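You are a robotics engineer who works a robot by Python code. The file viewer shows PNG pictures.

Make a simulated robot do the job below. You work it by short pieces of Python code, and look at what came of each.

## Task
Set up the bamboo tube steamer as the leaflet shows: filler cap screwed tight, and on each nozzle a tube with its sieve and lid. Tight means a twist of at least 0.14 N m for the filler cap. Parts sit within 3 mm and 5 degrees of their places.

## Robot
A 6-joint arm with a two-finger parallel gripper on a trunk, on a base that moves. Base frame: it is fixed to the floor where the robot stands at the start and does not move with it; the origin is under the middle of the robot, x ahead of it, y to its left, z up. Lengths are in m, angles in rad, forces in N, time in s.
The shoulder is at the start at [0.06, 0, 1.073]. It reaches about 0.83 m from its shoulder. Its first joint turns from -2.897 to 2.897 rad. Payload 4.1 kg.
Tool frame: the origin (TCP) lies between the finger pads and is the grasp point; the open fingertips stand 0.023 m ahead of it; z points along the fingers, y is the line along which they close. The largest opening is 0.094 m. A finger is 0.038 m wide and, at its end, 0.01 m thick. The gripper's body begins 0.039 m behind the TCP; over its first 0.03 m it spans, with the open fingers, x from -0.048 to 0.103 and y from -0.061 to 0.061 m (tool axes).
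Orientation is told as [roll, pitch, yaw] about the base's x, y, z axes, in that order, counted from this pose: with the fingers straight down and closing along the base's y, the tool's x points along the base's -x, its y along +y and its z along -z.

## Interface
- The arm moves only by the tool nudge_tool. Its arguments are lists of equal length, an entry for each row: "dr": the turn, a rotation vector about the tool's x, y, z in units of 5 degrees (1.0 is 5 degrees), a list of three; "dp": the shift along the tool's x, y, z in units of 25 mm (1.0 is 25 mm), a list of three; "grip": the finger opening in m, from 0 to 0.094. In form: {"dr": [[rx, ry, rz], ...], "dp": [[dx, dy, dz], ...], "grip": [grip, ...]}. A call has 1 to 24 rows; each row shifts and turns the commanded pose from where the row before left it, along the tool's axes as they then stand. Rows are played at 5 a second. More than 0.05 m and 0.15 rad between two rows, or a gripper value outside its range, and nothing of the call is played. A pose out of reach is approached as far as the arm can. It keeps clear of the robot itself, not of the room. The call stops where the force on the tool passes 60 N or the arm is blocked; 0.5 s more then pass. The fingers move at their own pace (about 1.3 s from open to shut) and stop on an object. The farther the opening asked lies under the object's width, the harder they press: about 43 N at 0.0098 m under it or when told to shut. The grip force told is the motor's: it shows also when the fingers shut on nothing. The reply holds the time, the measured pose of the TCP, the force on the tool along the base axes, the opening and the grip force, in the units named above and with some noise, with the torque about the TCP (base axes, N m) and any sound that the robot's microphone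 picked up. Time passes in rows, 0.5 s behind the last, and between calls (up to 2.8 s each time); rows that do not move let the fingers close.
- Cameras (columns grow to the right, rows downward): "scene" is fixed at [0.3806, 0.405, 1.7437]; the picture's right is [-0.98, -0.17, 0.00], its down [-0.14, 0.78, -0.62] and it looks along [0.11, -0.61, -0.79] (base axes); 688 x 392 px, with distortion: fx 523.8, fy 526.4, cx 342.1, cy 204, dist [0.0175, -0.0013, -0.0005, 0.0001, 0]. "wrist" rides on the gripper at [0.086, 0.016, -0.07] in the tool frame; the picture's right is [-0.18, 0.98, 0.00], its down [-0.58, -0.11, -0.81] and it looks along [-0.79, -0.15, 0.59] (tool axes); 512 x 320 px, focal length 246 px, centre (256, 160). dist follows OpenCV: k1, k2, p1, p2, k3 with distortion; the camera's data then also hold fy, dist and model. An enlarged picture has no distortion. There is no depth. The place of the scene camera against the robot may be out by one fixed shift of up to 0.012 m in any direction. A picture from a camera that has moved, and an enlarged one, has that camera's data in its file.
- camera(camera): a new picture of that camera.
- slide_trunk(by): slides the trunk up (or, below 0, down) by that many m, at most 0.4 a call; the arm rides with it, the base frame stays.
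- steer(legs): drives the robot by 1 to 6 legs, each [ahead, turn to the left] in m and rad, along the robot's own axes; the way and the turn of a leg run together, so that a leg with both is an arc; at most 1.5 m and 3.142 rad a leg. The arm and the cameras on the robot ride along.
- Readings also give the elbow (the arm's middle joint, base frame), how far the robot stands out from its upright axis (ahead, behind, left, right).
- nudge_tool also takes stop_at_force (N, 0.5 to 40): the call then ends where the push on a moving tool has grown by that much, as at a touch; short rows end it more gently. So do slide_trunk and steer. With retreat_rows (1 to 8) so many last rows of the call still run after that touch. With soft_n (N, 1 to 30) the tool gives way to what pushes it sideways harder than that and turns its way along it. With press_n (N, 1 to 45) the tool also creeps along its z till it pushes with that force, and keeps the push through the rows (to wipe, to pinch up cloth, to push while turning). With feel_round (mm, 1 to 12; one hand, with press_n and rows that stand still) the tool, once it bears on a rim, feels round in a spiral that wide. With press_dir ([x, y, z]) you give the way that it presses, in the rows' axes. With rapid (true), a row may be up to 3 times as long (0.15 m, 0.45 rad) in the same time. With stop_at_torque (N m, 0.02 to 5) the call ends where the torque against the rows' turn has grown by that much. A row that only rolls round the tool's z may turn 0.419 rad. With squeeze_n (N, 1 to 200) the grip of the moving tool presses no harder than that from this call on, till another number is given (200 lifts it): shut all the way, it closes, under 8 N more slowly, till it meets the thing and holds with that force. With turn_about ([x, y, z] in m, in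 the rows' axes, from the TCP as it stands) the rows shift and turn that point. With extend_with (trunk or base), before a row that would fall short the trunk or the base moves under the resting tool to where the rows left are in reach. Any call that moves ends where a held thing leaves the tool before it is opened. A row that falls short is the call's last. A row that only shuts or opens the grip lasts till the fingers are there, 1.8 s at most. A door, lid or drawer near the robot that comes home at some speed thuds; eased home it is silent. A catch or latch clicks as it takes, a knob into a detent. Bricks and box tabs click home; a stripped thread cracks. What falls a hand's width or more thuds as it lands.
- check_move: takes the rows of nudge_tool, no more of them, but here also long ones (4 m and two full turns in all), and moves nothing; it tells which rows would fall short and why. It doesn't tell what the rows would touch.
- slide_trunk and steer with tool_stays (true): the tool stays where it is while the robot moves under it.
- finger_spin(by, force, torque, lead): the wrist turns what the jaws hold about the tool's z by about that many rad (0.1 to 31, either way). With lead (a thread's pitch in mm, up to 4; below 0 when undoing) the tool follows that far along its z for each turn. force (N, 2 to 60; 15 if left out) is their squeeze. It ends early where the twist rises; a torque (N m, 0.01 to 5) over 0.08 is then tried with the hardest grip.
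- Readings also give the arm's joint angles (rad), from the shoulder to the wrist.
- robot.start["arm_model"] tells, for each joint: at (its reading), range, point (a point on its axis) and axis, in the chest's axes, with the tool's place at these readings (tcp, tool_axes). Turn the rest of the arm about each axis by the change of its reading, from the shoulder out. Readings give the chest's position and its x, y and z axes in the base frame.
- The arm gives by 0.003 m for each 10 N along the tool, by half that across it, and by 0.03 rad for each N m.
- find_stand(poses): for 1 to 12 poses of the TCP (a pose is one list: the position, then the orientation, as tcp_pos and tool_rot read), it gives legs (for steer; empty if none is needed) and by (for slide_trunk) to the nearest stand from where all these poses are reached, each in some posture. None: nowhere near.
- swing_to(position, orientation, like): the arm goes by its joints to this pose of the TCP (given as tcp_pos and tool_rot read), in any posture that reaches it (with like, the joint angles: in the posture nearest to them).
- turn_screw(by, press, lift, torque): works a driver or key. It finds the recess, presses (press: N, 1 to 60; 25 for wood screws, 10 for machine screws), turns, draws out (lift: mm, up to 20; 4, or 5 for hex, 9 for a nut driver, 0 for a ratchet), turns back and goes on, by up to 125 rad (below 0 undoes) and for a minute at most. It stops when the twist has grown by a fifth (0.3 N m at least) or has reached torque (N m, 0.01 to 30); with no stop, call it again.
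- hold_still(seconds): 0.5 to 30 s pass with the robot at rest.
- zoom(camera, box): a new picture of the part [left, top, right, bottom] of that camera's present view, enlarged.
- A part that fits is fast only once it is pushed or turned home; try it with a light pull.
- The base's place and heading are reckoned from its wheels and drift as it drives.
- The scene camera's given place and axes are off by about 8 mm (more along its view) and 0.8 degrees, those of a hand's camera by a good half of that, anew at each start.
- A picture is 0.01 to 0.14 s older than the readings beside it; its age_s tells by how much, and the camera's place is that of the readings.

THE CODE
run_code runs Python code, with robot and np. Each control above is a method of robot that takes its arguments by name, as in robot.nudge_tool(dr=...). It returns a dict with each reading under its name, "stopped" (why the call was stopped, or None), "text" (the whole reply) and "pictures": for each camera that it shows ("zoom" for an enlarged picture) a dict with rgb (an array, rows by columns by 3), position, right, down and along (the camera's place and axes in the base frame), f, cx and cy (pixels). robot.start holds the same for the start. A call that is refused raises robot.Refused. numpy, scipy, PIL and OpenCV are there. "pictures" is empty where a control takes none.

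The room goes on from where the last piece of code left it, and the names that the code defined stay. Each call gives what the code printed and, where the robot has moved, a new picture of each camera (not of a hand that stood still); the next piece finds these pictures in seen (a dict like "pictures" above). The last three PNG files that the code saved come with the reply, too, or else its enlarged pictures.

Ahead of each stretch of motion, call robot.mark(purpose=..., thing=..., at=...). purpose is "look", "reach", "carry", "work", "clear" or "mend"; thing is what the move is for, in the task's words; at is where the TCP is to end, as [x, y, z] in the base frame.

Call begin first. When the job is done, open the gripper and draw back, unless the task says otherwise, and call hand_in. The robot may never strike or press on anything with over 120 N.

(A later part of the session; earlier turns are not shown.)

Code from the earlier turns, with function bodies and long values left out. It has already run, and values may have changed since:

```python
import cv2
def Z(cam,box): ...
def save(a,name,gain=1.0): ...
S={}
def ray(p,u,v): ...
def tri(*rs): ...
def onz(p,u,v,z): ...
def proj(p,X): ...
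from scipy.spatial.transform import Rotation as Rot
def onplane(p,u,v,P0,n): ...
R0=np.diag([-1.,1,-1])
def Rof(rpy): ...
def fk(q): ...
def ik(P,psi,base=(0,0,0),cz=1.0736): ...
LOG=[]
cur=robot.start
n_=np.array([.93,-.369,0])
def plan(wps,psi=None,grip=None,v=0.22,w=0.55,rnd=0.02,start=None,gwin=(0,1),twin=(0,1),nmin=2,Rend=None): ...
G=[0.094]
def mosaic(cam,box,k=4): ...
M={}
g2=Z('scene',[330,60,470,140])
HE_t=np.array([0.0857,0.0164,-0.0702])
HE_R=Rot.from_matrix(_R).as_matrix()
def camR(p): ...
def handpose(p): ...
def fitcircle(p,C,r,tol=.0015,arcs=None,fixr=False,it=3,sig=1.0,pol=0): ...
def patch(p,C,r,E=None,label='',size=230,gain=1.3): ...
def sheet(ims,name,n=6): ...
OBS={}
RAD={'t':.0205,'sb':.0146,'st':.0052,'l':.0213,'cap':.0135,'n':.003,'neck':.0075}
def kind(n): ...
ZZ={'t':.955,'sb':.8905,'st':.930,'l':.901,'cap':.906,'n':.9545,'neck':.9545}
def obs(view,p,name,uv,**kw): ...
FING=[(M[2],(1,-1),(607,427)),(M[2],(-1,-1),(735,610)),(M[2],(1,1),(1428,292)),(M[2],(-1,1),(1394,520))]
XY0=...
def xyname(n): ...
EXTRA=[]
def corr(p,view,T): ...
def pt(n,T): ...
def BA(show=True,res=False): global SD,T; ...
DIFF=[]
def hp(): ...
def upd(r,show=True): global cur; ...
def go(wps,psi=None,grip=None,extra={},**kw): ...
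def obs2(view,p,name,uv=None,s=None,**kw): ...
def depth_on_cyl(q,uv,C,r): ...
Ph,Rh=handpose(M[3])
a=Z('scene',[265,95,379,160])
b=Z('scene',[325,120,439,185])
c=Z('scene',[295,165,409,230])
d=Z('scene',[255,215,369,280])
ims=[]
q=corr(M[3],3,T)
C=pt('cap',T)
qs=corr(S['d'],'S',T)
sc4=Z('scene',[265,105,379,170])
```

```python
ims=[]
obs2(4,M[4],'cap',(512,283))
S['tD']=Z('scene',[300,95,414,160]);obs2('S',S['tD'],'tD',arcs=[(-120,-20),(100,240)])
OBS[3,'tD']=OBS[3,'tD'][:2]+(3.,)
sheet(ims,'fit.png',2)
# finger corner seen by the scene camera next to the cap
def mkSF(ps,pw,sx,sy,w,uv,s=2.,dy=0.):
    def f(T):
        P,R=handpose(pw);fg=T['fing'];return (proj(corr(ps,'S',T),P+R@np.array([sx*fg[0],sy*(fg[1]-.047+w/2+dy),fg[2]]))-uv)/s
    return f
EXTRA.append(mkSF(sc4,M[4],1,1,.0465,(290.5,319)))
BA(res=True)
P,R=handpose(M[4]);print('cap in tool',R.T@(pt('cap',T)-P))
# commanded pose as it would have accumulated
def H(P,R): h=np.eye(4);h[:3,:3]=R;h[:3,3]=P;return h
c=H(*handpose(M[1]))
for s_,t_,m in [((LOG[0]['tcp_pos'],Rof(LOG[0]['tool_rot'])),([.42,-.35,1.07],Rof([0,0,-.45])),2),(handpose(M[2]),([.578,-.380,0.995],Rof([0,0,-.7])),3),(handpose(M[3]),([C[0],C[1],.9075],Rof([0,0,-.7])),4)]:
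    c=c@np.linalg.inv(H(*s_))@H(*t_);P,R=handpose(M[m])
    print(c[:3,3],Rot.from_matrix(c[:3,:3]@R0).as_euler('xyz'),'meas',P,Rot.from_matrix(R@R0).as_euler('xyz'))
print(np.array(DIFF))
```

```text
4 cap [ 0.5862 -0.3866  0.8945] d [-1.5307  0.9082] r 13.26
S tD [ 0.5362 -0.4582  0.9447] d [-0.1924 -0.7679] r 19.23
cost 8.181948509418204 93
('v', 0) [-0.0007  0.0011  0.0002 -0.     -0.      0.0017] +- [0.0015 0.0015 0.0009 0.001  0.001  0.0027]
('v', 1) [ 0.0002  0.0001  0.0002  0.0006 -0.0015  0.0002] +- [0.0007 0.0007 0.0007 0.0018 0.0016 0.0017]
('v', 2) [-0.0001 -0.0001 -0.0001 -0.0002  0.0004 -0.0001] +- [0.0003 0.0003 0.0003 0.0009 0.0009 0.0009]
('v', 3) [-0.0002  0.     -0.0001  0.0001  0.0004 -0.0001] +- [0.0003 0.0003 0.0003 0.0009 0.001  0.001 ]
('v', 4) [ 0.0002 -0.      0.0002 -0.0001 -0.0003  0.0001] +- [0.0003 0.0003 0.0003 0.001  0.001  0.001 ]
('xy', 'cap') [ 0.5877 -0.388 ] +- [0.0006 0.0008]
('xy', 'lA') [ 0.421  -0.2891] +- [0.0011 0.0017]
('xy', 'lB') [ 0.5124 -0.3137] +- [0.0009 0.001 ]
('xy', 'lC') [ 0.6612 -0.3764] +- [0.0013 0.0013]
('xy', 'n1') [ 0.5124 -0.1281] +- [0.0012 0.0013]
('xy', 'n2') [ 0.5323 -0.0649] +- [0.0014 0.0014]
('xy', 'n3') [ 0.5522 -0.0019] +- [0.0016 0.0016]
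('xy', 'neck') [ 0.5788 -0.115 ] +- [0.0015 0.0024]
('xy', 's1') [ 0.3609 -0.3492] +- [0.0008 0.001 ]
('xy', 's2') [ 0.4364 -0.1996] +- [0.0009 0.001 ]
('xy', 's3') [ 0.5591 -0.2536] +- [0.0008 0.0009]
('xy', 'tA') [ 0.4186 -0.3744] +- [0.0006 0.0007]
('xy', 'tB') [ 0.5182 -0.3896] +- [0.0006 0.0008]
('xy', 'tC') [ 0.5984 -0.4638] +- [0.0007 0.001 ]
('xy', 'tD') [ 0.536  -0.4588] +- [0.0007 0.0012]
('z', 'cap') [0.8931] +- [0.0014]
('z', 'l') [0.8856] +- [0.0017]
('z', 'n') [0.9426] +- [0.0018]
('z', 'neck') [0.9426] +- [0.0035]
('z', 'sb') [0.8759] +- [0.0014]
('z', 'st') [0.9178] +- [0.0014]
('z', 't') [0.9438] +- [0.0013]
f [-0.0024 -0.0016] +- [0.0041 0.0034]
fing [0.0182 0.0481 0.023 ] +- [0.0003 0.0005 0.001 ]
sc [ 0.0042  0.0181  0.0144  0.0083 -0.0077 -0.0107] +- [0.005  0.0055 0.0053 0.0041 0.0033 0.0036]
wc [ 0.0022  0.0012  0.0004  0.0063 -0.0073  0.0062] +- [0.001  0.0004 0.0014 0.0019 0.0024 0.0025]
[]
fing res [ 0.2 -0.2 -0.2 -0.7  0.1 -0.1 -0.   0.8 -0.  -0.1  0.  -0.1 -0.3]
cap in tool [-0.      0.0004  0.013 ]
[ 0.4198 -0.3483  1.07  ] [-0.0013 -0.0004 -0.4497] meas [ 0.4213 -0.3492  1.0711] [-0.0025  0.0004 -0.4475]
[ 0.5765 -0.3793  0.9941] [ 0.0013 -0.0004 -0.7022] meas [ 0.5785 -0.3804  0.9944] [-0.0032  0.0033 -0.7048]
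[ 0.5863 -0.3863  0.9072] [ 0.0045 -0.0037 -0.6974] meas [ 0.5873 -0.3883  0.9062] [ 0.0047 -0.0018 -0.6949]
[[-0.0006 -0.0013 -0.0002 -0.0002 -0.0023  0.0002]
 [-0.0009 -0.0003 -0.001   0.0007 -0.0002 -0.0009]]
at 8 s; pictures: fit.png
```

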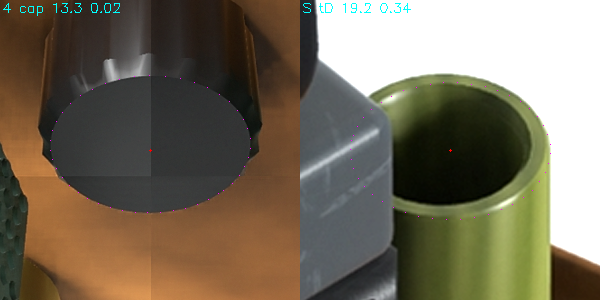

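```python
CMD=[c[:3,3].copy(),c[:3,:3].copy()]
def go(wps,psi=None,grip=None,extra={},**kw):
    rows=plan(wps,psi,grip,start=tuple(CMD),**kw)
    r=robot.nudge_tool(**rows,**extra);G[0]=rows['grip'][-1]
    CMD[0]=np.array(wps[-1],float)
    if psi is not None: CMD[1]=Rof([0,0,psi])
    if kw.get('Rend') is not None: CMD[1]=kw['Rend']
    upd(r)
    if r['stopped']: sync()
    return r
def sync(): CMD[0],CMD[1]=hp()
def grip(w,n=None):
    G[0]=w
    return upd(robot.nudge_tool(dr=[[0,0,0]],dp=[[0,0,0]],grip=[w],**({'squeeze_n':n} if n else {})))
grip(0.0,20)
N=pt('neck',T)
if 0.022<cur['gripper_width']<0.033:
    M[5]=mosaic('wrist',[128,60,384,220])
    robot.mark(purpose='carry',thing='filler cap',at=[N[0],N[1],0.972])
    go([[.587,-.386,.985],[.572,-.25,1.02],[N[0],N[1],1.015]],.4,v=.18,rnd=.025,twin=(.2,1))
    M[6]=mosaic('wrist',[128,0,512,240]);save(M[6]['rgb'],'m6.png',1.3)
    sc6=Z('scene',[245,190,359,255]);save(sc6['rgb'],'s6.png',1.5)
```

```text
t 9.4 stop None P [ 0.5873 -0.3888  0.9063] rpy [ 0.0031 -0.0028 -0.6961] F [-0.1, -1.1, 1.0] M [-0.01, -0.02, 0.02] w 0.029 20.4
    ['mean force: [-0.2, -0.07, 0.06]']
t 13.0 stop None P [ 0.5799 -0.1176  1.0152] rpy [-0.0017  0.0034  0.3988] F [0.2, 0.0, -0.3] M [0.0, -0.02, -0.01] w 0.029 20.3
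at 13 s; pictures: scene, wrist, m6.png, s6.png
```

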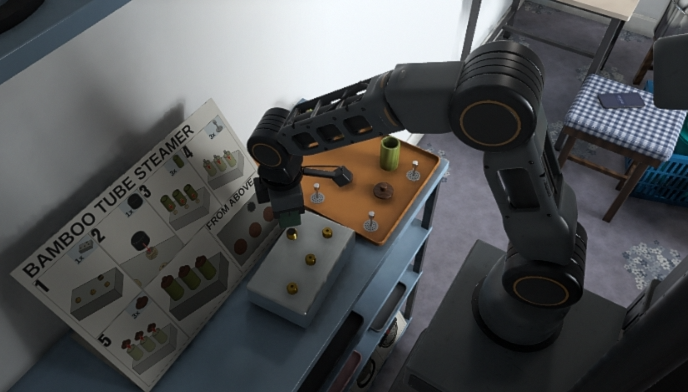

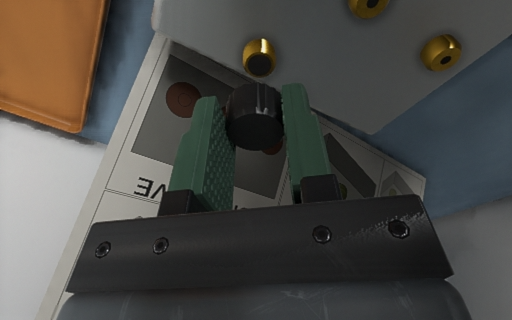

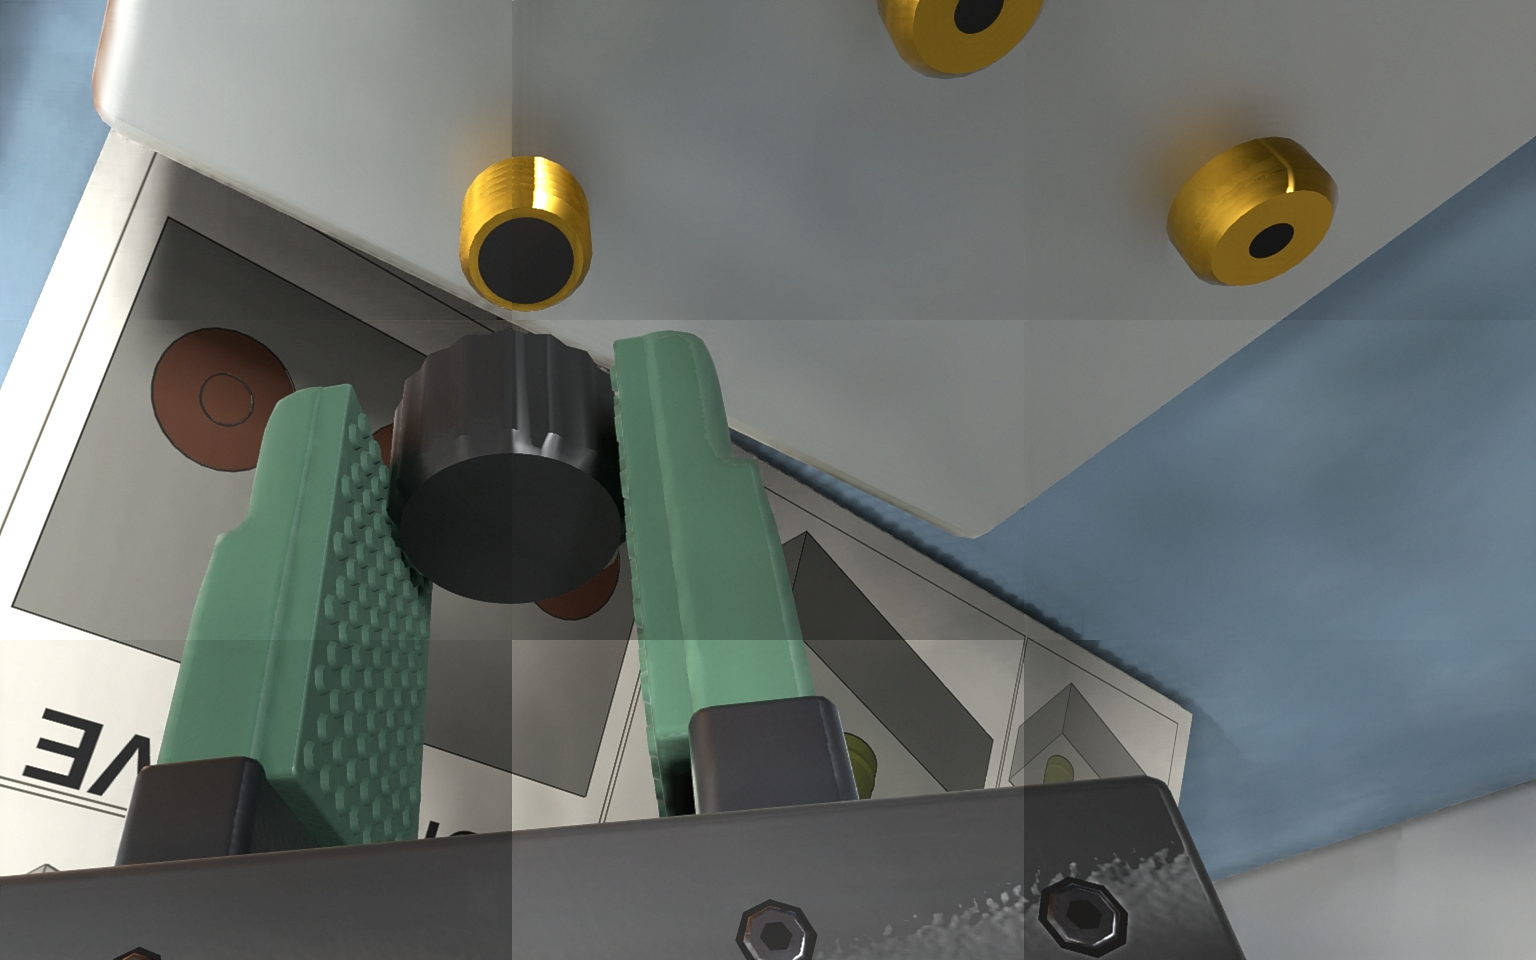

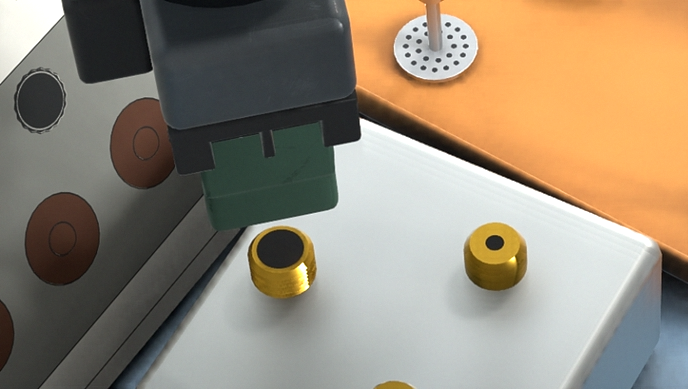

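```python
ims=[]
OBS['S','tD']=OBS['S','tD'][:2]+(4.,)
obs2(6,M[6],'neck',(526,260),s=.6);obs2(6,M[6],'n3',(1271,240),s=.6);obs2(6,M[6],'n2',(979,12),s=1)
obs2('S6',sc6,'neck',s=.6);obs2('S6',sc6,'n1',s=.6);obs2('S6',sc6,'sb3')
EXTRA.pop(0)
BA(res=True)
P,R=handpose(M[6]);q=corr(M[6],6,T)
Cc,r,e,E=fitcircle(q,P+R@[0,0,.013],.0135);print('cap in tool',R.T@(Cc-P),r);ims.append(patch(q,Cc,r,size=300))
print('neck in tool',R.T@(pt('neck',T)-P))
print('cap bottom',R.T@(depth_on_cyl(q,(512,329),Cc,.015)-P),'neck bottom',depth_on_cyl(q,(527,156),pt('neck',T),.0106))
qs=corr(sc6,'S',T)
for uv in [(207,215),(339,195),(275,221)]:
    print(R.T@(onplane(qs,*uv,P+R@[0,.0145+.009,0],R[:,1])-P))
sheet(ims,'fit.png',4)
print(np.array(DIFF).mean(0))
```

```text
6 neck [ 0.5799 -0.1152  0.9426] d [ 1.1347 -0.1608] r 7.63
6 n3 [ 0.5526 -0.0015  0.9426] d [0.4157 0.382 ] r 2.97
6 n2 [ 0.5324 -0.0652  0.9426] d [ 0.0844 -0.359 ] r 2.99
S6 neck [ 0.5788 -0.115   0.9426] d [ 0.0059 -0.0062] r 7.46
S6 n1 [ 0.5124 -0.1281  0.9426] d [ 0.0117 -0.0071] r 2.9
S6 sb3 [ 0.5592 -0.2538  0.8759] d [ 0.0554 -0.1725] r 15.14
cost 9.53701171899027 104
('v', 0) [-0.0004  0.0015  0.0002  0.0001 -0.0001  0.0011] +- [0.0014 0.0013 0.0008 0.001  0.0009 0.0023]
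('v', 1) [ 0.0002  0.0001  0.0002  0.0006 -0.0014  0.0004] +- [0.0007 0.0007 0.0007 0.0018 0.0015 0.0016]
('v', 2) [-0.     -0.0001 -0.0001 -0.0002  0.0003 -0.0002] +- [0.0003 0.0003 0.0003 0.0009 0.0009 0.0009]
('v', 3) [-0.0002  0.     -0.0001  0.0001  0.0005 -0.0002] +- [0.0003 0.0003 0.0003 0.0009 0.001  0.001 ]
('v', 4) [ 0.0003 -0.0001  0.0002 -0.0002 -0.0004  0.0001] +- [0.0003 0.0003 0.0003 0.001  0.001  0.001 ]
('v', 6) [-0.      0.0001 -0.0001 -0.      0.0002 -0.    ] +- [0.0003 0.0003 0.0003 0.001  0.001  0.001 ]
('xy', 'cap') [ 0.5878 -0.3881] +- [0.0006 0.0007]
('xy', 'lA') [ 0.4215 -0.2893] +- [0.001  0.0015]
('xy', 'lB') [ 0.5127 -0.314 ] +- [0.0009 0.0008]
('xy', 'lC') [ 0.6611 -0.3766] +- [0.0013 0.0012]
('xy', 'n1') [ 0.5126 -0.1286] +- [0.0007 0.0005]
('xy', 'n2') [ 0.5325 -0.0658] +- [0.0007 0.0005]
('xy', 'n3') [ 0.5525 -0.0029] +- [0.0007 0.0008]
('xy', 'neck') [ 0.5788 -0.1153] +- [0.0007 0.0004]
('xy', 's1') [ 0.3614 -0.3488] +- [0.0006 0.0007]
('xy', 's2') [ 0.4368 -0.2001] +- [0.0006 0.0006]
('xy', 's3') [ 0.5593 -0.2541] +- [0.0006 0.0005]
('xy', 'tA') [ 0.419  -0.3743] +- [0.0005 0.0006]
('xy', 'tB') [ 0.5183 -0.3896] +- [0.0006 0.0006]
('xy', 'tC') [ 0.5981 -0.4637] +- [0.0007 0.0009]
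('xy', 'tD') [ 0.5361 -0.4581] +- [0.0007 0.0013]
('z', 'cap') [0.8931] +- [0.0014]
('z', 'l') [0.8859] +- [0.0016]
('z', 'n') [0.9438] +- [0.0013]
('z', 'neck') [0.9445] +- [0.0014]
('z', 'sb') [0.8763] +- [0.0013]
('z', 'st') [0.9182] +- [0.0013]
('z', 't') [0.9439] +- [0.0012]
f [-0.0021 -0.0017] +- [0.004  0.0033]
fing [0.0181 0.0478 0.023 ] +- [0.0003 0.0004 0.001 ]
sc [ 0.0041  0.0134  0.016   0.0122 -0.0089 -0.0113] +- [0.0032 0.0041 0.0048 0.0032 0.0026 0.0019]
wc [ 0.0015  0.0011  0.0011  0.0064 -0.0073  0.0081] +- [0.0008 0.0004 0.0012 0.0019 0.0022 0.0018]
[]
fing res [ 0.   0.1 -0.3 -0.5  0.1 -0.3  0.   0.5 -0.1  0.2  0.2 -0.3]
cap in tool [0.     0.0002 0.013 ] 0.013395047446363972
neck in tool [-0.0002  0.0027  0.0707]
cap bottom [0.0147 0.0033 0.0333] neck bottom [ 0.5684 -0.1173  0.9324]
[-0.0209  0.0235  0.0159]
[0.0187 0.0235 0.0192]
[-0.0014  0.0235  0.0258]
[-0.     -0.0002 -0.0003  0.0002 -0.0005 -0.0003]
at 13 s; pictures: fit.png
```

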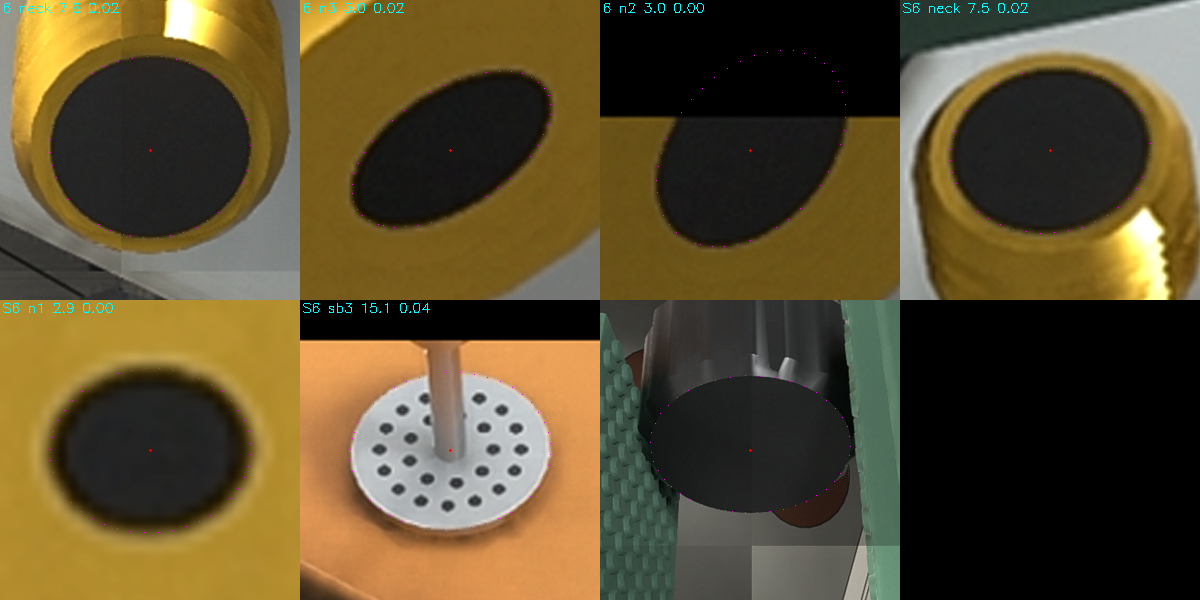

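```python
for uv in [(175.5,173),(361,139),(269,156)]:
    print(R.T@(onplane(qs,*uv,P+R@[0,.047,0],R[:,1])-P))
N=pt('neck',T)
def err():
    P,R=hp();return P-CMD[0]
e=err();print('tracking',e)
robot.mark(purpose='carry',thing='filler cap',at=[N[0],N[1],0.972])
tg=np.array([N[0],N[1],N[2]+.033+.004])-e*.8
go([tg+[0,0,.015],tg],.4,v=.05,rnd=.005)
M[7]=mosaic('wrist',[192,40,320,200]);
sc7=Z('scene',[245,190,359,255]);save(cv2.resize(sc7['rgb'],None,fx=2,fy=2,interpolation=cv2.INTER_CUBIC),'s7.png',1.5);save(cv2.resize(M[7]['rgb'],None,fx=2,fy=2,interpolation=cv2.INTER_CUBIC),'m7.png',1.5)
P,R=hp();print('neck in tool',R.T@(N-P))
```

```text
[-0.0274  0.047  -0.0395]
[ 0.0249  0.047  -0.0382]
[-0.0012  0.047  -0.0388]
tracking [ 0.0011 -0.0026  0.0002]
t 14.3 stop None P [ 0.5803 -0.115   0.98  ] rpy [-0.0021  0.0039  0.3981] F [-0.1, 0.6, -0.5] M [0.02, -0.01, 0.03] w 0.029 20.9
neck in tool [0.0013 0.0004 0.0355]
at 14 s; pictures: scene, wrist, s7.png, m7.png
```

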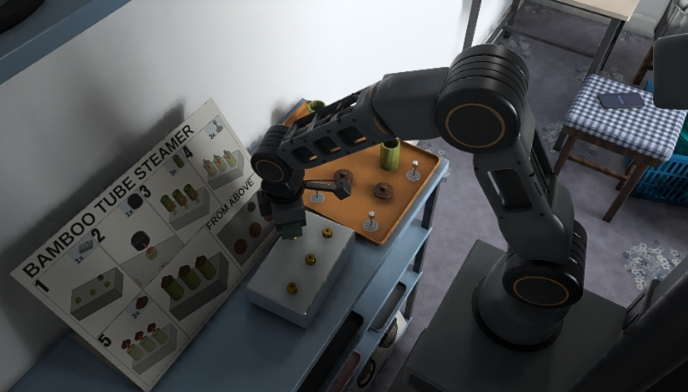

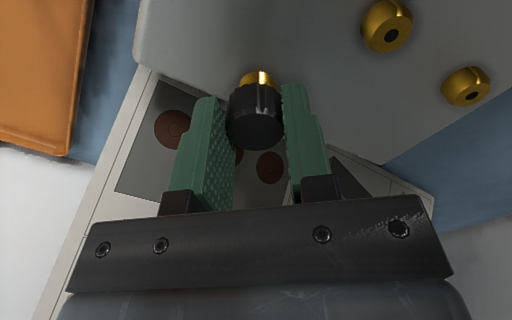

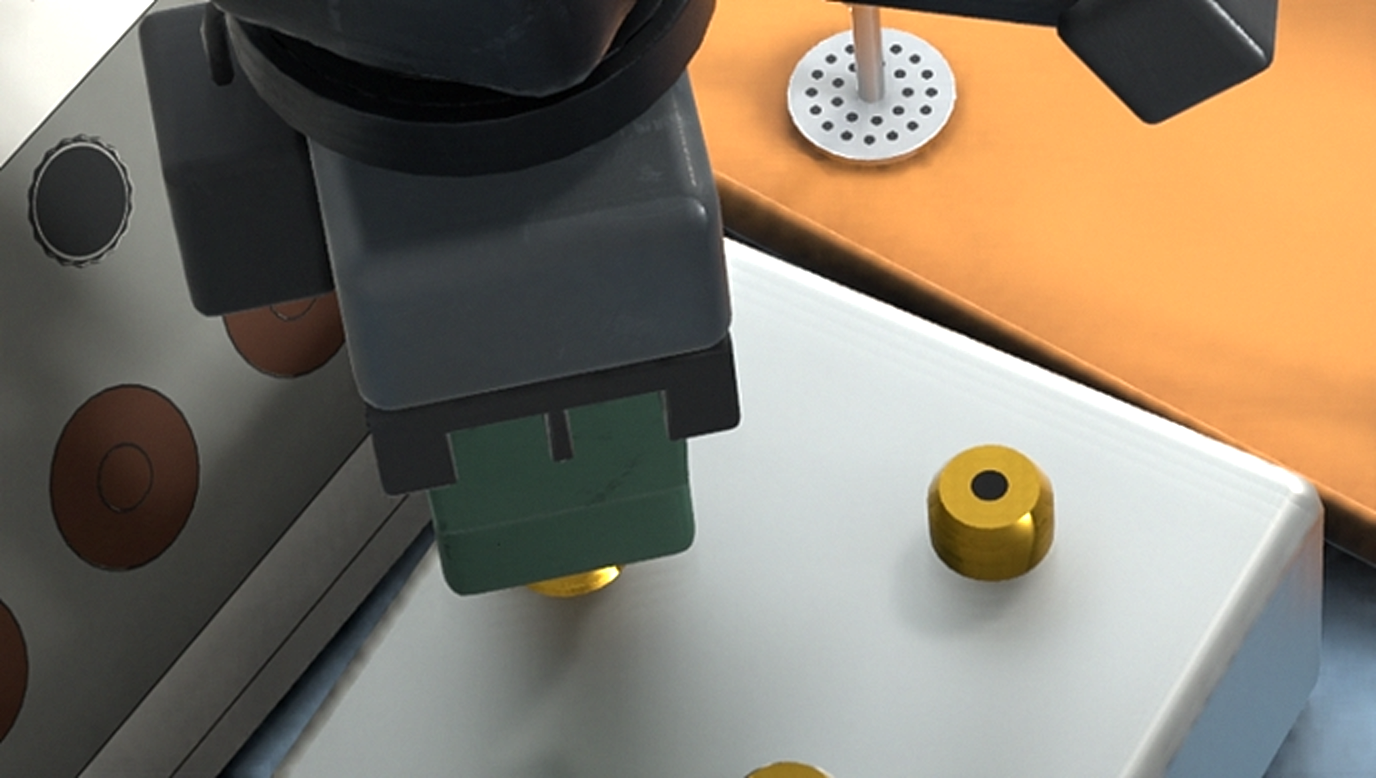

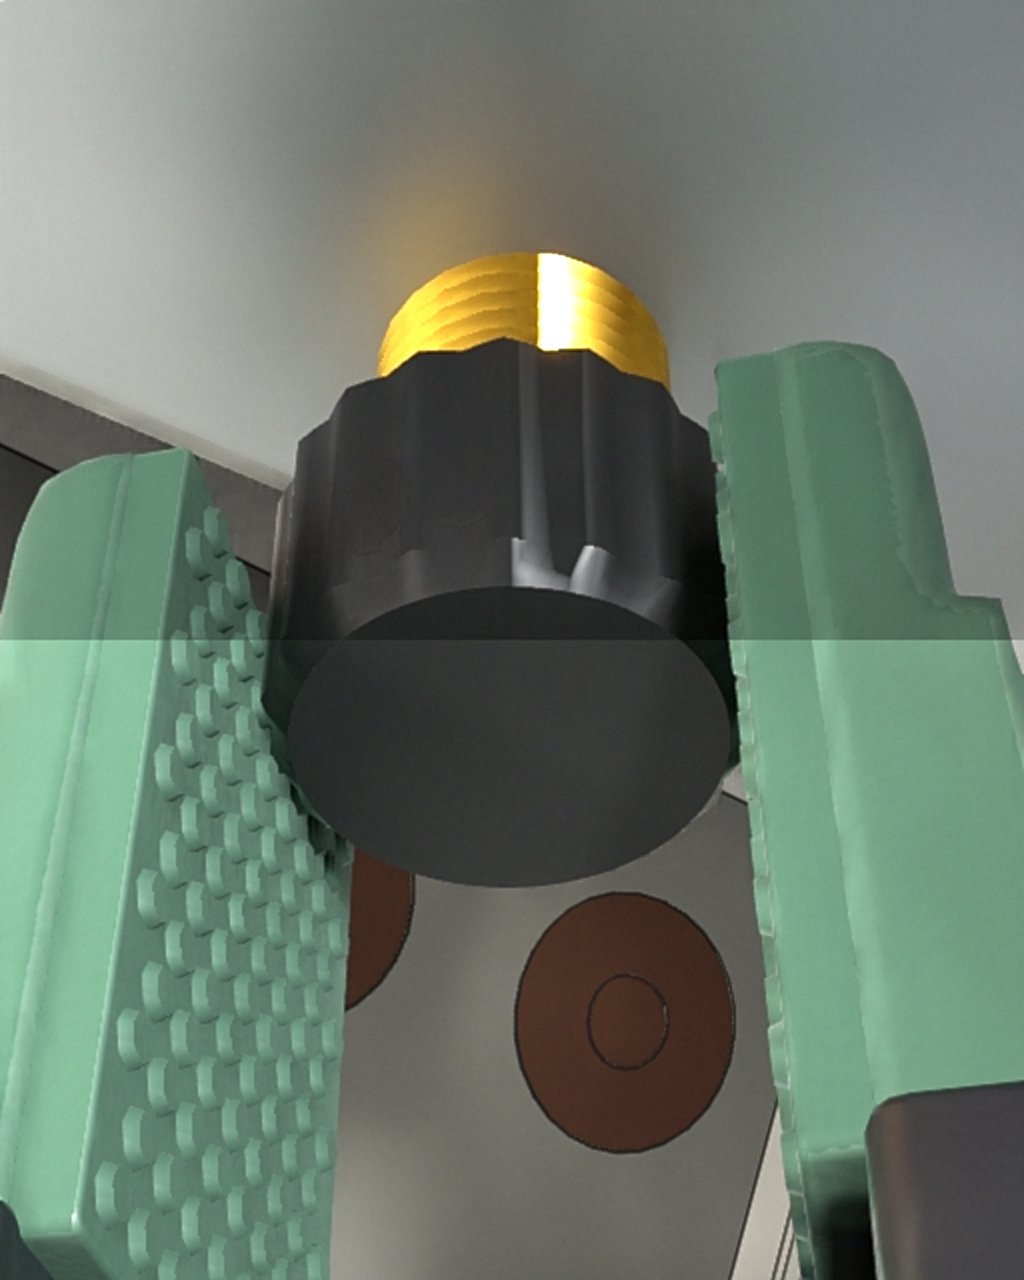

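```python
M[7]=mosaic('wrist',[128,0,512,160])
ims=[]
obs2(7,M[7],'n2',s=.6);obs2(7,M[7],'n3',s=.6)
def mkRail(ps,pw,uvs,s=.0003):
    def f(T):
        P,R=handpose(pw);qs=corr(ps,'S',T)
        X=np.mean([R.T@(onplane(qs,*uv,P+R@[0,.047,0],R[:,1])-P) for uv in uvs],0)
        return np.array([X[0]/s,(X[2]+.039)/.002])
    return f
EXTRA.append(mkRail(sc6,M[6],[(175.5,173),(361,139),(269,156)]))
EXTRA.append(mkRail(sc7,M[7],[(384/2,495/2),(741/2,426/2),(563/2,460/2)]))
BA(res=True)
N=pt('neck',T);P,R=hp();print('neck in tool',R.T@(N-P))
P4,R4=handpose(M[4]);print('cap in tool',R4.T@(pt('cap',T)-P4))
sheet(ims,'fit.png',2)
```

```text
7 n2 [ 0.5331 -0.0653  0.9438] d [0.6493 0.4591] r 2.93
7 n3 [ 0.5529 -0.0033  0.9438] d [ 0.378  -0.3866] r 2.89
cost 20.991161321217177 112
('v', 0) [-0.0008  0.0018  0.0001 -0.0001  0.      0.0008] +- [0.0014 0.0012 0.0008 0.001  0.0009 0.0022]
('v', 1) [ 0.0001  0.0001  0.0001  0.0005 -0.0009  0.0006] +- [0.0007 0.0007 0.0007 0.0018 0.0014 0.0016]
('v', 2) [-0.0001 -0.0001 -0.0002 -0.0001  0.0004 -0.0002] +- [0.0003 0.0003 0.0003 0.0009 0.0009 0.0009]
('v', 3) [-0.0002  0.     -0.0001  0.0001  0.0004 -0.0002] +- [0.0003 0.0003 0.0003 0.0009 0.001  0.001 ]
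('v', 4) [ 0.0003 -0.      0.0002 -0.0002 -0.0004  0.0002] +- [0.0003 0.0003 0.0003 0.001  0.001  0.001 ]
('v', 6) [ 0.0002  0.0003 -0.0002 -0.0001  0.     -0.0003] +- [0.0003 0.0003 0.0003 0.0009 0.001  0.0009]
('v', 7) [-0.0004 -0.0002  0.0002  0.0005  0.0001  0.0003] +- [0.0003 0.0003 0.0003 0.001  0.001  0.0009]
('xy', 'cap') [ 0.5877 -0.3879] +- [0.0006 0.0006]
('xy', 'lA') [ 0.4212 -0.2889] +- [0.001  0.0015]
('xy', 'lB') [ 0.5126 -0.3136] +- [0.0008 0.0008]
('xy', 'lC') [ 0.6613 -0.3764] +- [0.0012 0.0011]
('xy', 'n1') [ 0.5123 -0.1283] +- [0.0004 0.0004]
('xy', 'n2') [ 0.5322 -0.0652] +- [0.0004 0.0004]
('xy', 'n3') [ 0.5523 -0.0025] +- [0.0005 0.0006]
('xy', 'neck') [ 0.5788 -0.1151] +- [0.0004 0.0003]
('xy', 's1') [ 0.361  -0.3484] +- [0.0006 0.0006]
('xy', 's2') [ 0.4366 -0.1997] +- [0.0005 0.0006]
('xy', 's3') [ 0.5593 -0.2537] +- [0.0005 0.0005]
('xy', 'tA') [ 0.4186 -0.374 ] +- [0.0005 0.0005]
('xy', 'tB') [ 0.5181 -0.3893] +- [0.0005 0.0006]
('xy', 'tC') [ 0.5981 -0.4635] +- [0.0007 0.0008]
('xy', 'tD') [ 0.5359 -0.4582] +- [0.0006 0.0012]
('z', 'cap') [0.8931] +- [0.0012]
('z', 'l') [0.8858] +- [0.0015]
('z', 'n') [0.9437] +- [0.001]
('z', 'neck') [0.9443] +- [0.001]
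('z', 'sb') [0.8762] +- [0.0011]
('z', 'st') [0.9181] +- [0.0011]
('z', 't') [0.9439] +- [0.0011]
f [-0.0027 -0.0002] +- [0.0041 0.0031]
fing [0.0182 0.0481 0.0233] +- [0.0003 0.0003 0.0009]
sc [ 0.0019  0.0133  0.0175  0.0135 -0.0106 -0.0107] +- [0.0025 0.0033 0.0047 0.0026 0.0023 0.0015]
wc [ 0.0024  0.0012  0.0006  0.0057 -0.0069  0.0082] +- [0.0007 0.0004 0.0011 0.0019 0.0021 0.0017]
[]
fing res [-0.   0.2 -0.3 -0.4 -0.  -0.2 -0.1  0.6 -0.4  0.   0.1 -0.  -3.2  0.3  2.3 -0.7]
neck in tool [0.0013 0.0006 0.0357]
cap in tool [0.     0.0005 0.0131]
at 14 s; pictures: fit.png
```

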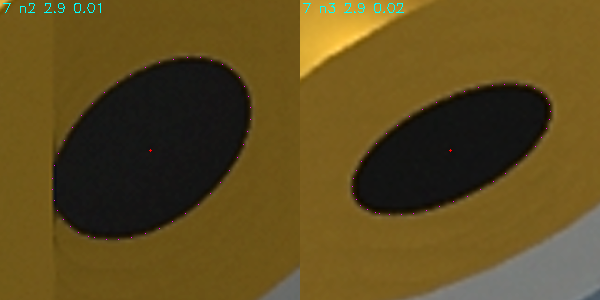

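```python
VC={2:([0.4198,-0.3483,1.07],[-0.0013,-0.0004,-0.4497],1,0),3:([0.5765,-0.3793,0.9941],[0.0013,-0.0004,-0.7022],2,0),4:([0.5863,-0.3863,0.9072],[0.0045,-0.0037,-0.6974],3,0),
    6:([0.5788,-0.115,1.015],[0,0,.4],5,0),7:(list(CMD[0]),[0,0,.4],6,0)}
VC={k:dict(P=np.array(v[0]),R=Rof(v[1]),r=LOG[v[2]],chain=v[3]) for k,v in VC.items()}
for k,v in VC.items():
    P,R=handpose(M[k]);r=v['r'];pf,Rf=fk(r['joint angles']);pf=np.array(r['chest position'])+np.array(r['chest axes']).T@pf
    print(k,'cam',(P-v['P'])*1e3,'tcp',(r['tcp_pos']-v['P'])*1e3,'fk',(pf-v['P'])*1e3,'rot',Rot.from_matrix(R@v['R'].T).as_rotvec()*1e3,Rot.from_matrix(Rof(r['tool_rot'])@v['R'].T).as_rotvec()*1e3)
```

```text
2 cam [ 1.4653 -0.918   1.1112] tcp [ 0.2 -2.2  0. ] fk [ 0.6493 -1.2106  0.9446] rot [-0.7892  1.2221  2.2077] [-2.726   2.8669  1.7011]
3 cam [ 2.0335 -1.1369  0.2703] tcp [ 1.7 -2.5  0.5] fk [ 0.5684 -1.0993  0.1217] rot [-1.0247  5.7177 -2.6131] [-2.3731  3.8495 -2.7987]
4 cam [ 1.0316 -2.0003 -1.0234] tcp [ 1.5 -2.8  0. ] fk [ 0.4653 -1.687  -0.1928] rot [1.3766 1.3495 2.4701] [0.7058 1.6254 3.3986]
6 cam [ 1.0688 -2.6303  0.2383] tcp [ 0.8 -1.4 -0.3] fk [ 0.2772 -0.7674 -0.8832] rot [-2.846   2.4649 -1.1488] [-3.3969  2.9088 -1.996 ]
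7 cam [ 2.2709 -1.8086 -1.3334] tcp [ 0.8088 -2.1713 -1.2364] fk [ 0.4953 -1.6292 -0.9453] rot [-3.4728  2.7481 -1.8854] [-3.929   1.6008 -2.9955]
at 14 s; pictures: none, as the robot has not moved
```

```python
def fkb(r):
    pf,Rf=fk(r['joint angles']);return np.array(r['chest position'])+np.array(r['chest axes']).T@pf
def vpose(view,T):
    P,R=handpose(M[view]);d=T.get(('v',view),np.zeros(6));return P+d[:3],Rot.from_rotvec(d[3:]).as_matrix()@R
def corr(p,view,T):
    q=dict(p)
    if isinstance(view,str) and view[0]=='S':
        pos=p['position']+T['sc'][:3];R=Rot.from_rotvec(T['sc'][3:]).as_matrix()@camR(p);q['f']=p['f']*(1+T['f'][0])
    else:
        P,Rh=handpose(p)
        if ('v',view) in T:
            d=T['v',view];P=P+d[:3];Rh=Rot.from_rotvec(d[3:]).as_matrix()@Rh
        pos=P+Rh@(HE_t+T['wc'][:3]);R=Rh@HE_R@Rot.from_rotvec(T['wc'][3:]).as_matrix();q['f']=p['f']*(1+T['f'][1])
    q['position']=pos;q['right'],q['down'],q['along']=R.T
    return q
def mkRail(ps,view,uvs,s=.0002):
    def f(T):
        P,R=vpose(view,T);qs=corr(ps,'S',T)
        X=np.mean([R.T@(onplane(qs,*uv,P+R@[0,.047,0],R[:,1])-P) for uv in uvs],0)
        return np.array([X[0]/s,(X[2]+.039)/.002])
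    return f
def mkSF(ps,view,sx,sy,w,uv,s=2.):
    def f(T):
        P,R=vpose(view,T);fg=T['fing'];return (proj(corr(ps,'S',T),P+R@np.array([sx*fg[0],sy*(fg[1]-.047+w/2),fg[2]]))-uv)/s
    return f
EXTRA=[mkSF(g2,2,1,-1,.094,(803/2,428/2)),mkSF(sc4,4,1,1,.0465,(290.5,319)),mkRail(sc6,6,[(175.5,173),(361,139),(269,156)]),mkRail(sc7,7,[(192,247.5),(370.5,213),(281.5,230)])]
CH=[0]
def sync():
    P,R=hp();CMD[0]=(P+np.array(cur['tcp_pos'])+fkb(cur)+T['fk'])/3;CMD[1]=Rot.from_matrix([R,Rof(cur['tool_rot'])]).mean().as_matrix();CH[0]+=1
def view(box):
    k=max(M)+1;M[k]=mosaic('wrist',box);VC[k]=dict(P=CMD[0].copy(),R=CMD[1].copy(),r=cur,chain=CH[0]);return k
def BA(show=False):
    global T,SD
    pr={'sc':(np.zeros(6),[.012]*3+[.015]*3),'wc':(np.zeros(6),[.004]*3+[.008]*3),'f':(np.zeros(2),[.004,.004]),'fing':(np.array([.0185,.048,.023]),[.001,.001,.001]),'fk':(np.zeros(3),[.003]*3)}
    for v in {k[0] for k in OBS}|set(VC):
        if not isinstance(v,str): pr['v',v]=(np.zeros(6),[.005,.005,.001,.001,.001,.008] if v==0 else [.0007]*3+[.002]*3 if v==1 else [.00055]*3+[.001]*3)
    for v in VC.values(): pr['c',v['chain']]=(np.zeros(3),[.003]*3)
    for n in {k[1] for k in OBS}:
        pr['xy',xyname(n)]=(np.array(XY0[xyname(n)]),[.05,.05]);pr['z',kind(n)]=(np.array([ZZ[kind(n)]]),[.05])
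    keys=list(pr);x0=np.concatenate([pr[k][0] for k in keys]);sg=np.concatenate([pr[k][1] for k in keys]);ix=np.cumsum([0]+[len(pr[k][0]) for k in keys])
    un=lambda x:{k:x[ix[i]:ix[i+1]] for i,k in enumerate(keys)}
    for k,v in VC.items():
        if 'pre' not in v:
            P,R=handpose(M[k]);v['pre']=(P-v['r']['tcp_pos'],P-fkb(v['r']),P-v['P'],Rot.from_matrix(R@Rof(v['r']['tool_rot']).T).as_rotvec())
    groups={}
    for (v,n),(p,uv,s) in OBS.items(): groups.setdefault((id(p),v),(p,v,[]))[2].append((n,uv,s))
    terms=[];names=[]
    for p,v,L in groups.values():
        def g(T,p=p,v=v,L=L):
            q=corr(p,v,T);return np.concatenate([(proj(q,pt(n,T))-uv)/s for n,uv,s in L])
        dep={'f'}|({'sc'} if isinstance(v,str) else {'wc',('v',v)})|{('xy',xyname(n)) for n,_,_ in L}|{('z',kind(n)) for n,_,_ in L}
        terms.append((g,dep));names+=[(v,n) for n,_,_ in L for _ in (0,1)]
    for k,v in VC.items():
        def g(T,k=k,v=v):
            d=T['v',k];a,b,c,r=v['pre'];return np.r_[(a+d[:3])/.00055,(b+d[:3]-T['fk'])/.0005,(c+d[:3]-T['c',v['chain']])/v.get('s',.0005),(r+d[3:])/.001]
        terms.append((g,{('v',k),'fk',('c',v['chain'])}));names+=[('pose',k)]*12
    def g(T):
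        p=FING[0][0];P,R=handpose(p);q=corr(p,None,T)
        return np.concatenate([(proj(q,P+R@(T['fing']*[sn[0],sn[1],1]))-uv)/3 for _,sn,uv in FING])
    terms.append((g,{'wc','f','fing'}));names+=['fing']*8
    y=(np.concatenate([T.get(k,pr[k][0]) for k in keys])-x0)/sg
    for i,e in enumerate(EXTRA):
        terms.append((lambda T,e=e:np.atleast_1d(e(T)),None));names+=[('extra',i)]*len(np.atleast_1d(e(un(x0+y*sg))))
    for it in range(4):
        x=x0+y*sg;r0=[g(un(x)) for g,_ in terms];off=np.cumsum([0]+[len(a) for a in r0]);J=np.zeros((off[-1],len(x)))
        for i,k in enumerate(keys):
            for j in range(ix[i],ix[i+1]):
                x2=x.copy();x2[j]+=1e-6;T2=un(x2)
                for t,(g,dep) in enumerate(terms):
                    if dep is None or k in dep: J[off[t]:off[t+1],j]=(g(T2)-r0[t])/1e-6*sg[j]
        r_=np.concatenate(r0);w=1/(1+(r_/3)**2) if it else 1/np.sqrt(1+(r_/3)**2)
        A=J.T@(J*w[:,None])+np.eye(len(x));y=y-np.linalg.solve(A,J.T@(w*r_)+y)
    T=un(x0+y*sg);SD=un(np.sqrt(np.diag(np.linalg.inv(A)))*sg)
    print('rms',np.sqrt((r_**2).mean()).round(2),[(names[i],round(float(r_[i]),1)) for i in np.where(abs(r_)>2.5)[0]])
    if show:
        for k in sorted(keys,key=str):
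            if k[0]!='v': print(k,T[k],'+-',SD[k])
BA(True)
N=pt('neck',T);P,R=vpose(7,T);print('neck in tool',R.T@(N-P))
P4,R4=vpose(4,T);ct=R4.T@(pt('cap',T)-P4);print('cap in tool',ct)
d=N-(P+R@[ct[0],0.0001,.033]);print('shift',d)
if np.linalg.norm(d[:2])<.0015:
    c0=CMD[0].copy()
    go([c0+[d[0],d[1],-.002],c0+[d[0],d[1],-.017]],v=.01,rnd=0,extra=dict(stop_at_force=4))
```

```text
rms 0.43 []
('c', 0) [ 0.0013 -0.0019 -0.0002] +- [0.0003 0.0003 0.0003]
('xy', 'cap') [ 0.5876 -0.3884] +- [0.0005 0.0006]
('xy', 'lA') [ 0.4209 -0.2895] +- [0.001  0.0015]
('xy', 'lB') [ 0.5123 -0.3143] +- [0.0008 0.0007]
('xy', 'lC') [ 0.6613 -0.377 ] +- [0.0012 0.0011]
('xy', 'n1') [ 0.5119 -0.1281] +- [0.0004 0.0004]
('xy', 'n2') [ 0.5317 -0.0652] +- [0.0004 0.0004]
('xy', 'n3') [ 0.5518 -0.0023] +- [0.0004 0.0006]
('xy', 'neck') [ 0.5781 -0.1147] +- [0.0003 0.0003]
('xy', 's1') [ 0.3608 -0.3493] +- [0.0006 0.0006]
('xy', 's2') [ 0.4362 -0.2001] +- [0.0005 0.0005]
('xy', 's3') [ 0.559  -0.2542] +- [0.0005 0.0005]
('xy', 'tA') [ 0.4184 -0.3747] +- [0.0005 0.0005]
('xy', 'tB') [ 0.5179 -0.3899] +- [0.0005 0.0005]
('xy', 'tC') [ 0.5982 -0.4642] +- [0.0006 0.0007]
('xy', 'tD') [ 0.5357 -0.4589] +- [0.0006 0.0011]
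('z', 'cap') [0.8934] +- [0.0012]
('z', 'l') [0.8857] +- [0.0015]
('z', 'n') [0.9439] +- [0.0009]
('z', 'neck') [0.9448] +- [0.001]
('z', 'sb') [0.876] +- [0.0011]
('z', 'st') [0.9179] +- [0.0011]
('z', 't') [0.9439] +- [0.001]
f [-0.0029  0.0003] +- [0.0037 0.003 ]
fing [0.0183 0.0482 0.0232] +- [0.0002 0.0003 0.0008]
fk [ 0.0008 -0.0006  0.    ] +- [0.0003 0.0003 0.0003]
sc [ 0.001   0.015   0.0156  0.0108 -0.0108 -0.0099] +- [0.0022 0.0029 0.0044 0.0024 0.0021 0.0013]
wc [ 0.0028  0.001   0.0004  0.0047 -0.0051  0.0079] +- [0.0006 0.0004 0.001  0.0016 0.0018 0.0016]
neck in tool [0.0008 0.0012 0.0358]
cap in tool [0.0001 0.0002 0.0135]
shift [-0.001   0.0007 -0.0028]
t 16.3 stop stopped in row 8: the force on the tool changed by as much as was asked; the commanded pose now lies on the row's line, as far along as the tool got P [ 0.5787 -0.1156  0.9717] rpy [-0.0006  0.0029  0.3971] F [-0.2, 0.0, 0.2] M [0.06, -0.03, 0.02] w 0.029 20.6
    ["stopped in row 8: the force on the tool changed by as much as was asked; the commanded pose now lies on the row's line, as far along as the tool got"]
at 16 s; pictures: scene, wrist
```

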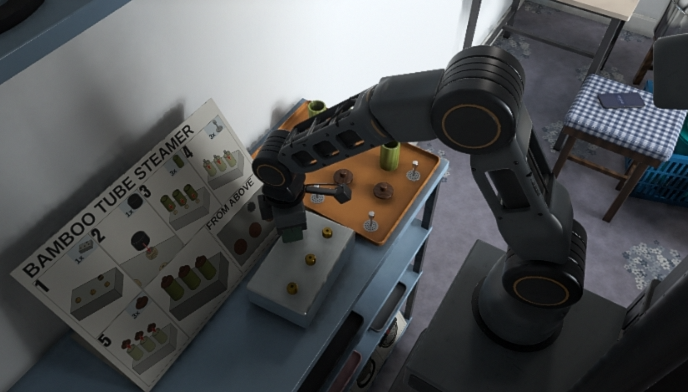

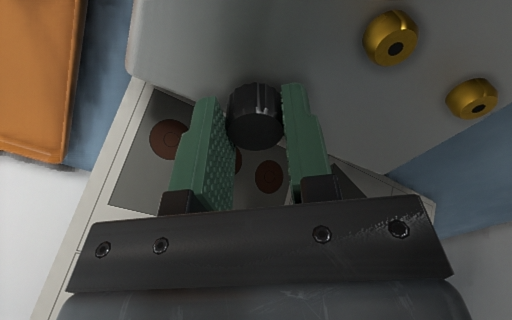

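```python
def roll(a,step=.25,grip_=None,**ex):
    n=int(np.ceil(abs(a)/step))+1;w=np.ones(n);w[0]=w[-1]=.5;w=w/w.sum()*a
    if grip_ is not None: G[0]=grip_
    r=robot.nudge_tool(dr=[[0,0,x/np.radians(5)] for x in w],dp=[[0,0,0]]*n,grip=[G[0]]*n,**ex)
    upd(r)
    if r['stopped'] or 'press_n' in ex: sync()
    else: CMD[1]=CMD[1]@Rot.from_rotvec([0,0,a]).as_matrix()
    return r
robot.mark(purpose='work',thing='filler cap',at=[N[0],N[1],0.969])
roll(2.6,press_n=3,stop_at_torque=.1,squeeze_n=12)
print(CMD[0],cur['joint angles'])
k=view([128,0,384,160]);save(M[k]['rgb'],'m.png',1.5)
sc=Z('scene',[235,200,375,310]);save(sc['rgb'],'s.png',1.4)
```

```text
t 19.1 stop None P [ 0.5777 -0.1151  0.9694] rpy [ 0.0016  0.0032 -2.1988] F [-0.1, 0.6, 2.5] M [0.0, -0.01, 0.04] w 0.0295 13.8
[ 0.5774 -0.1148  0.9697] [-0.22, 0.4, 0.0, 1.906, 0.002, 0.834, 2.026]
at 19 s; pictures: scene, wrist, m.png, s.png
```

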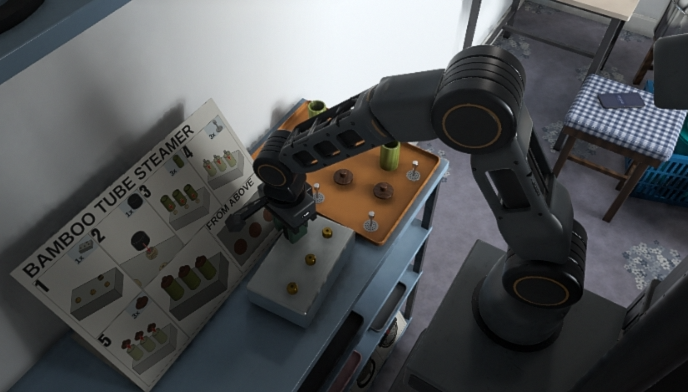

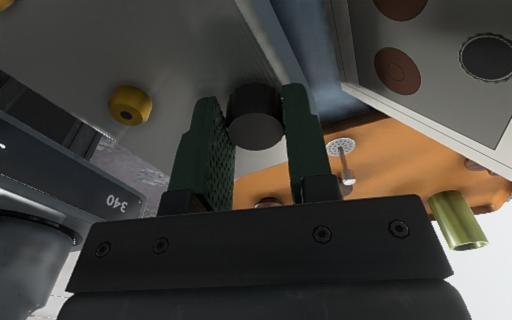

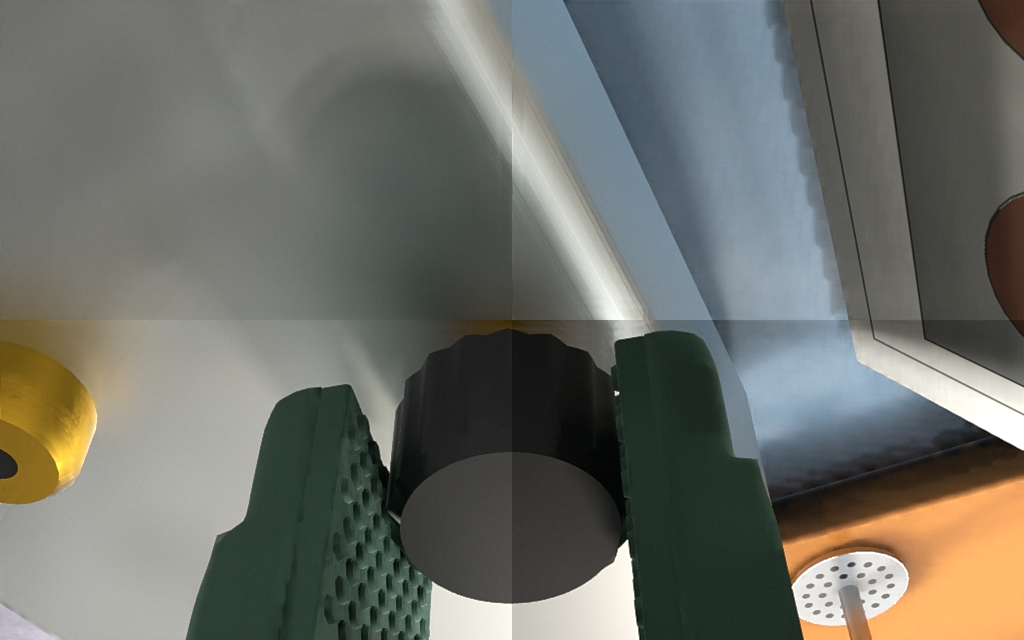

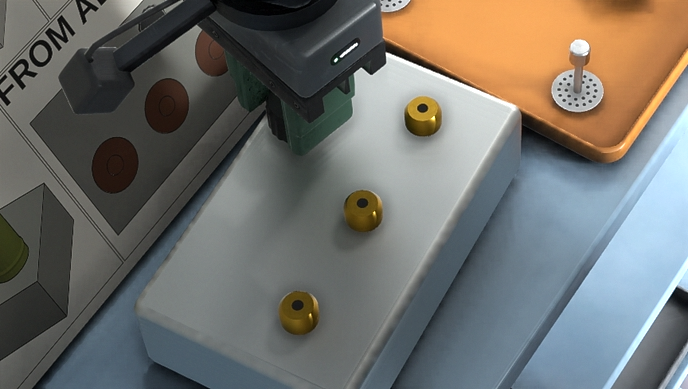

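```python
M[k]=mosaic('wrist',[0,60,512,220]);ims=[]
obs2(k,M[k],'n1',s=.6);obs2(k,M[k],'sb3');obs2('S8',sc,'n1');obs2('S8',sc,'n2');obs2('S8',sc,'n3')
BA();sheet(ims,'fit.png',5)
N=pt('neck',T);P,R=vpose(k,T);print(N,P,'neck in tool',R.T@(N-P))
# open, roll back, shut: one call
a=-3.3;n=10;w=np.ones(n);w[0]=w[-1]=.5;w=w/w.sum()*a
dr=[[0,0,0]]+[[0,0,x/np.radians(5)] for x in w]+[[0,0,0],[0,0,0]]
r=upd(robot.nudge_tool(dr=dr,dp=[[0,0,0]]*len(dr),grip=[.040]*(n+2)+[0.0],squeeze_n=10));G[0]=0.
CMD[1]=CMD[1]@Rot.from_rotvec([0,0,a]).as_matrix()
k=view([128,0,384,160]);save(M[k]['rgb'],'m.png',1.5)
```

```text
8 n1 [ 0.5124 -0.129   0.9439] d [ 0.5069 -0.8336] r 2.3
8 sb3 [ 0.5583 -0.2534  0.876 ] d [-0.7701  0.8839] r 15.09
S8 n1 [ 0.5119 -0.1282  0.9439] d [ 0.0553 -0.0528] r 2.82
S8 n2 [ 0.5318 -0.0651  0.9439] d [0.0715 0.0175] r 2.85
S8 n3 [ 0.5516 -0.0022  0.9439] d [-0.1672  0.0852] r 2.86
rms 0.47 []
[ 0.5779 -0.1149  0.9445] [ 0.5776 -0.1146  0.9698] neck in tool [-0.0001  0.0004  0.0253]
t 23.3 stop None P [ 0.5782 -0.1166  0.9705] rpy [ 0.0046 -0.0003  1.099 ] F [0.3, 0.5, 0.3] M [-0.04, 0.0, -0.01] w 0.0289 11.0
    ['mean force: [0.08, -0.04, 0.19]']
at 23 s; pictures: scene, wrist, fit.png, m.png
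```

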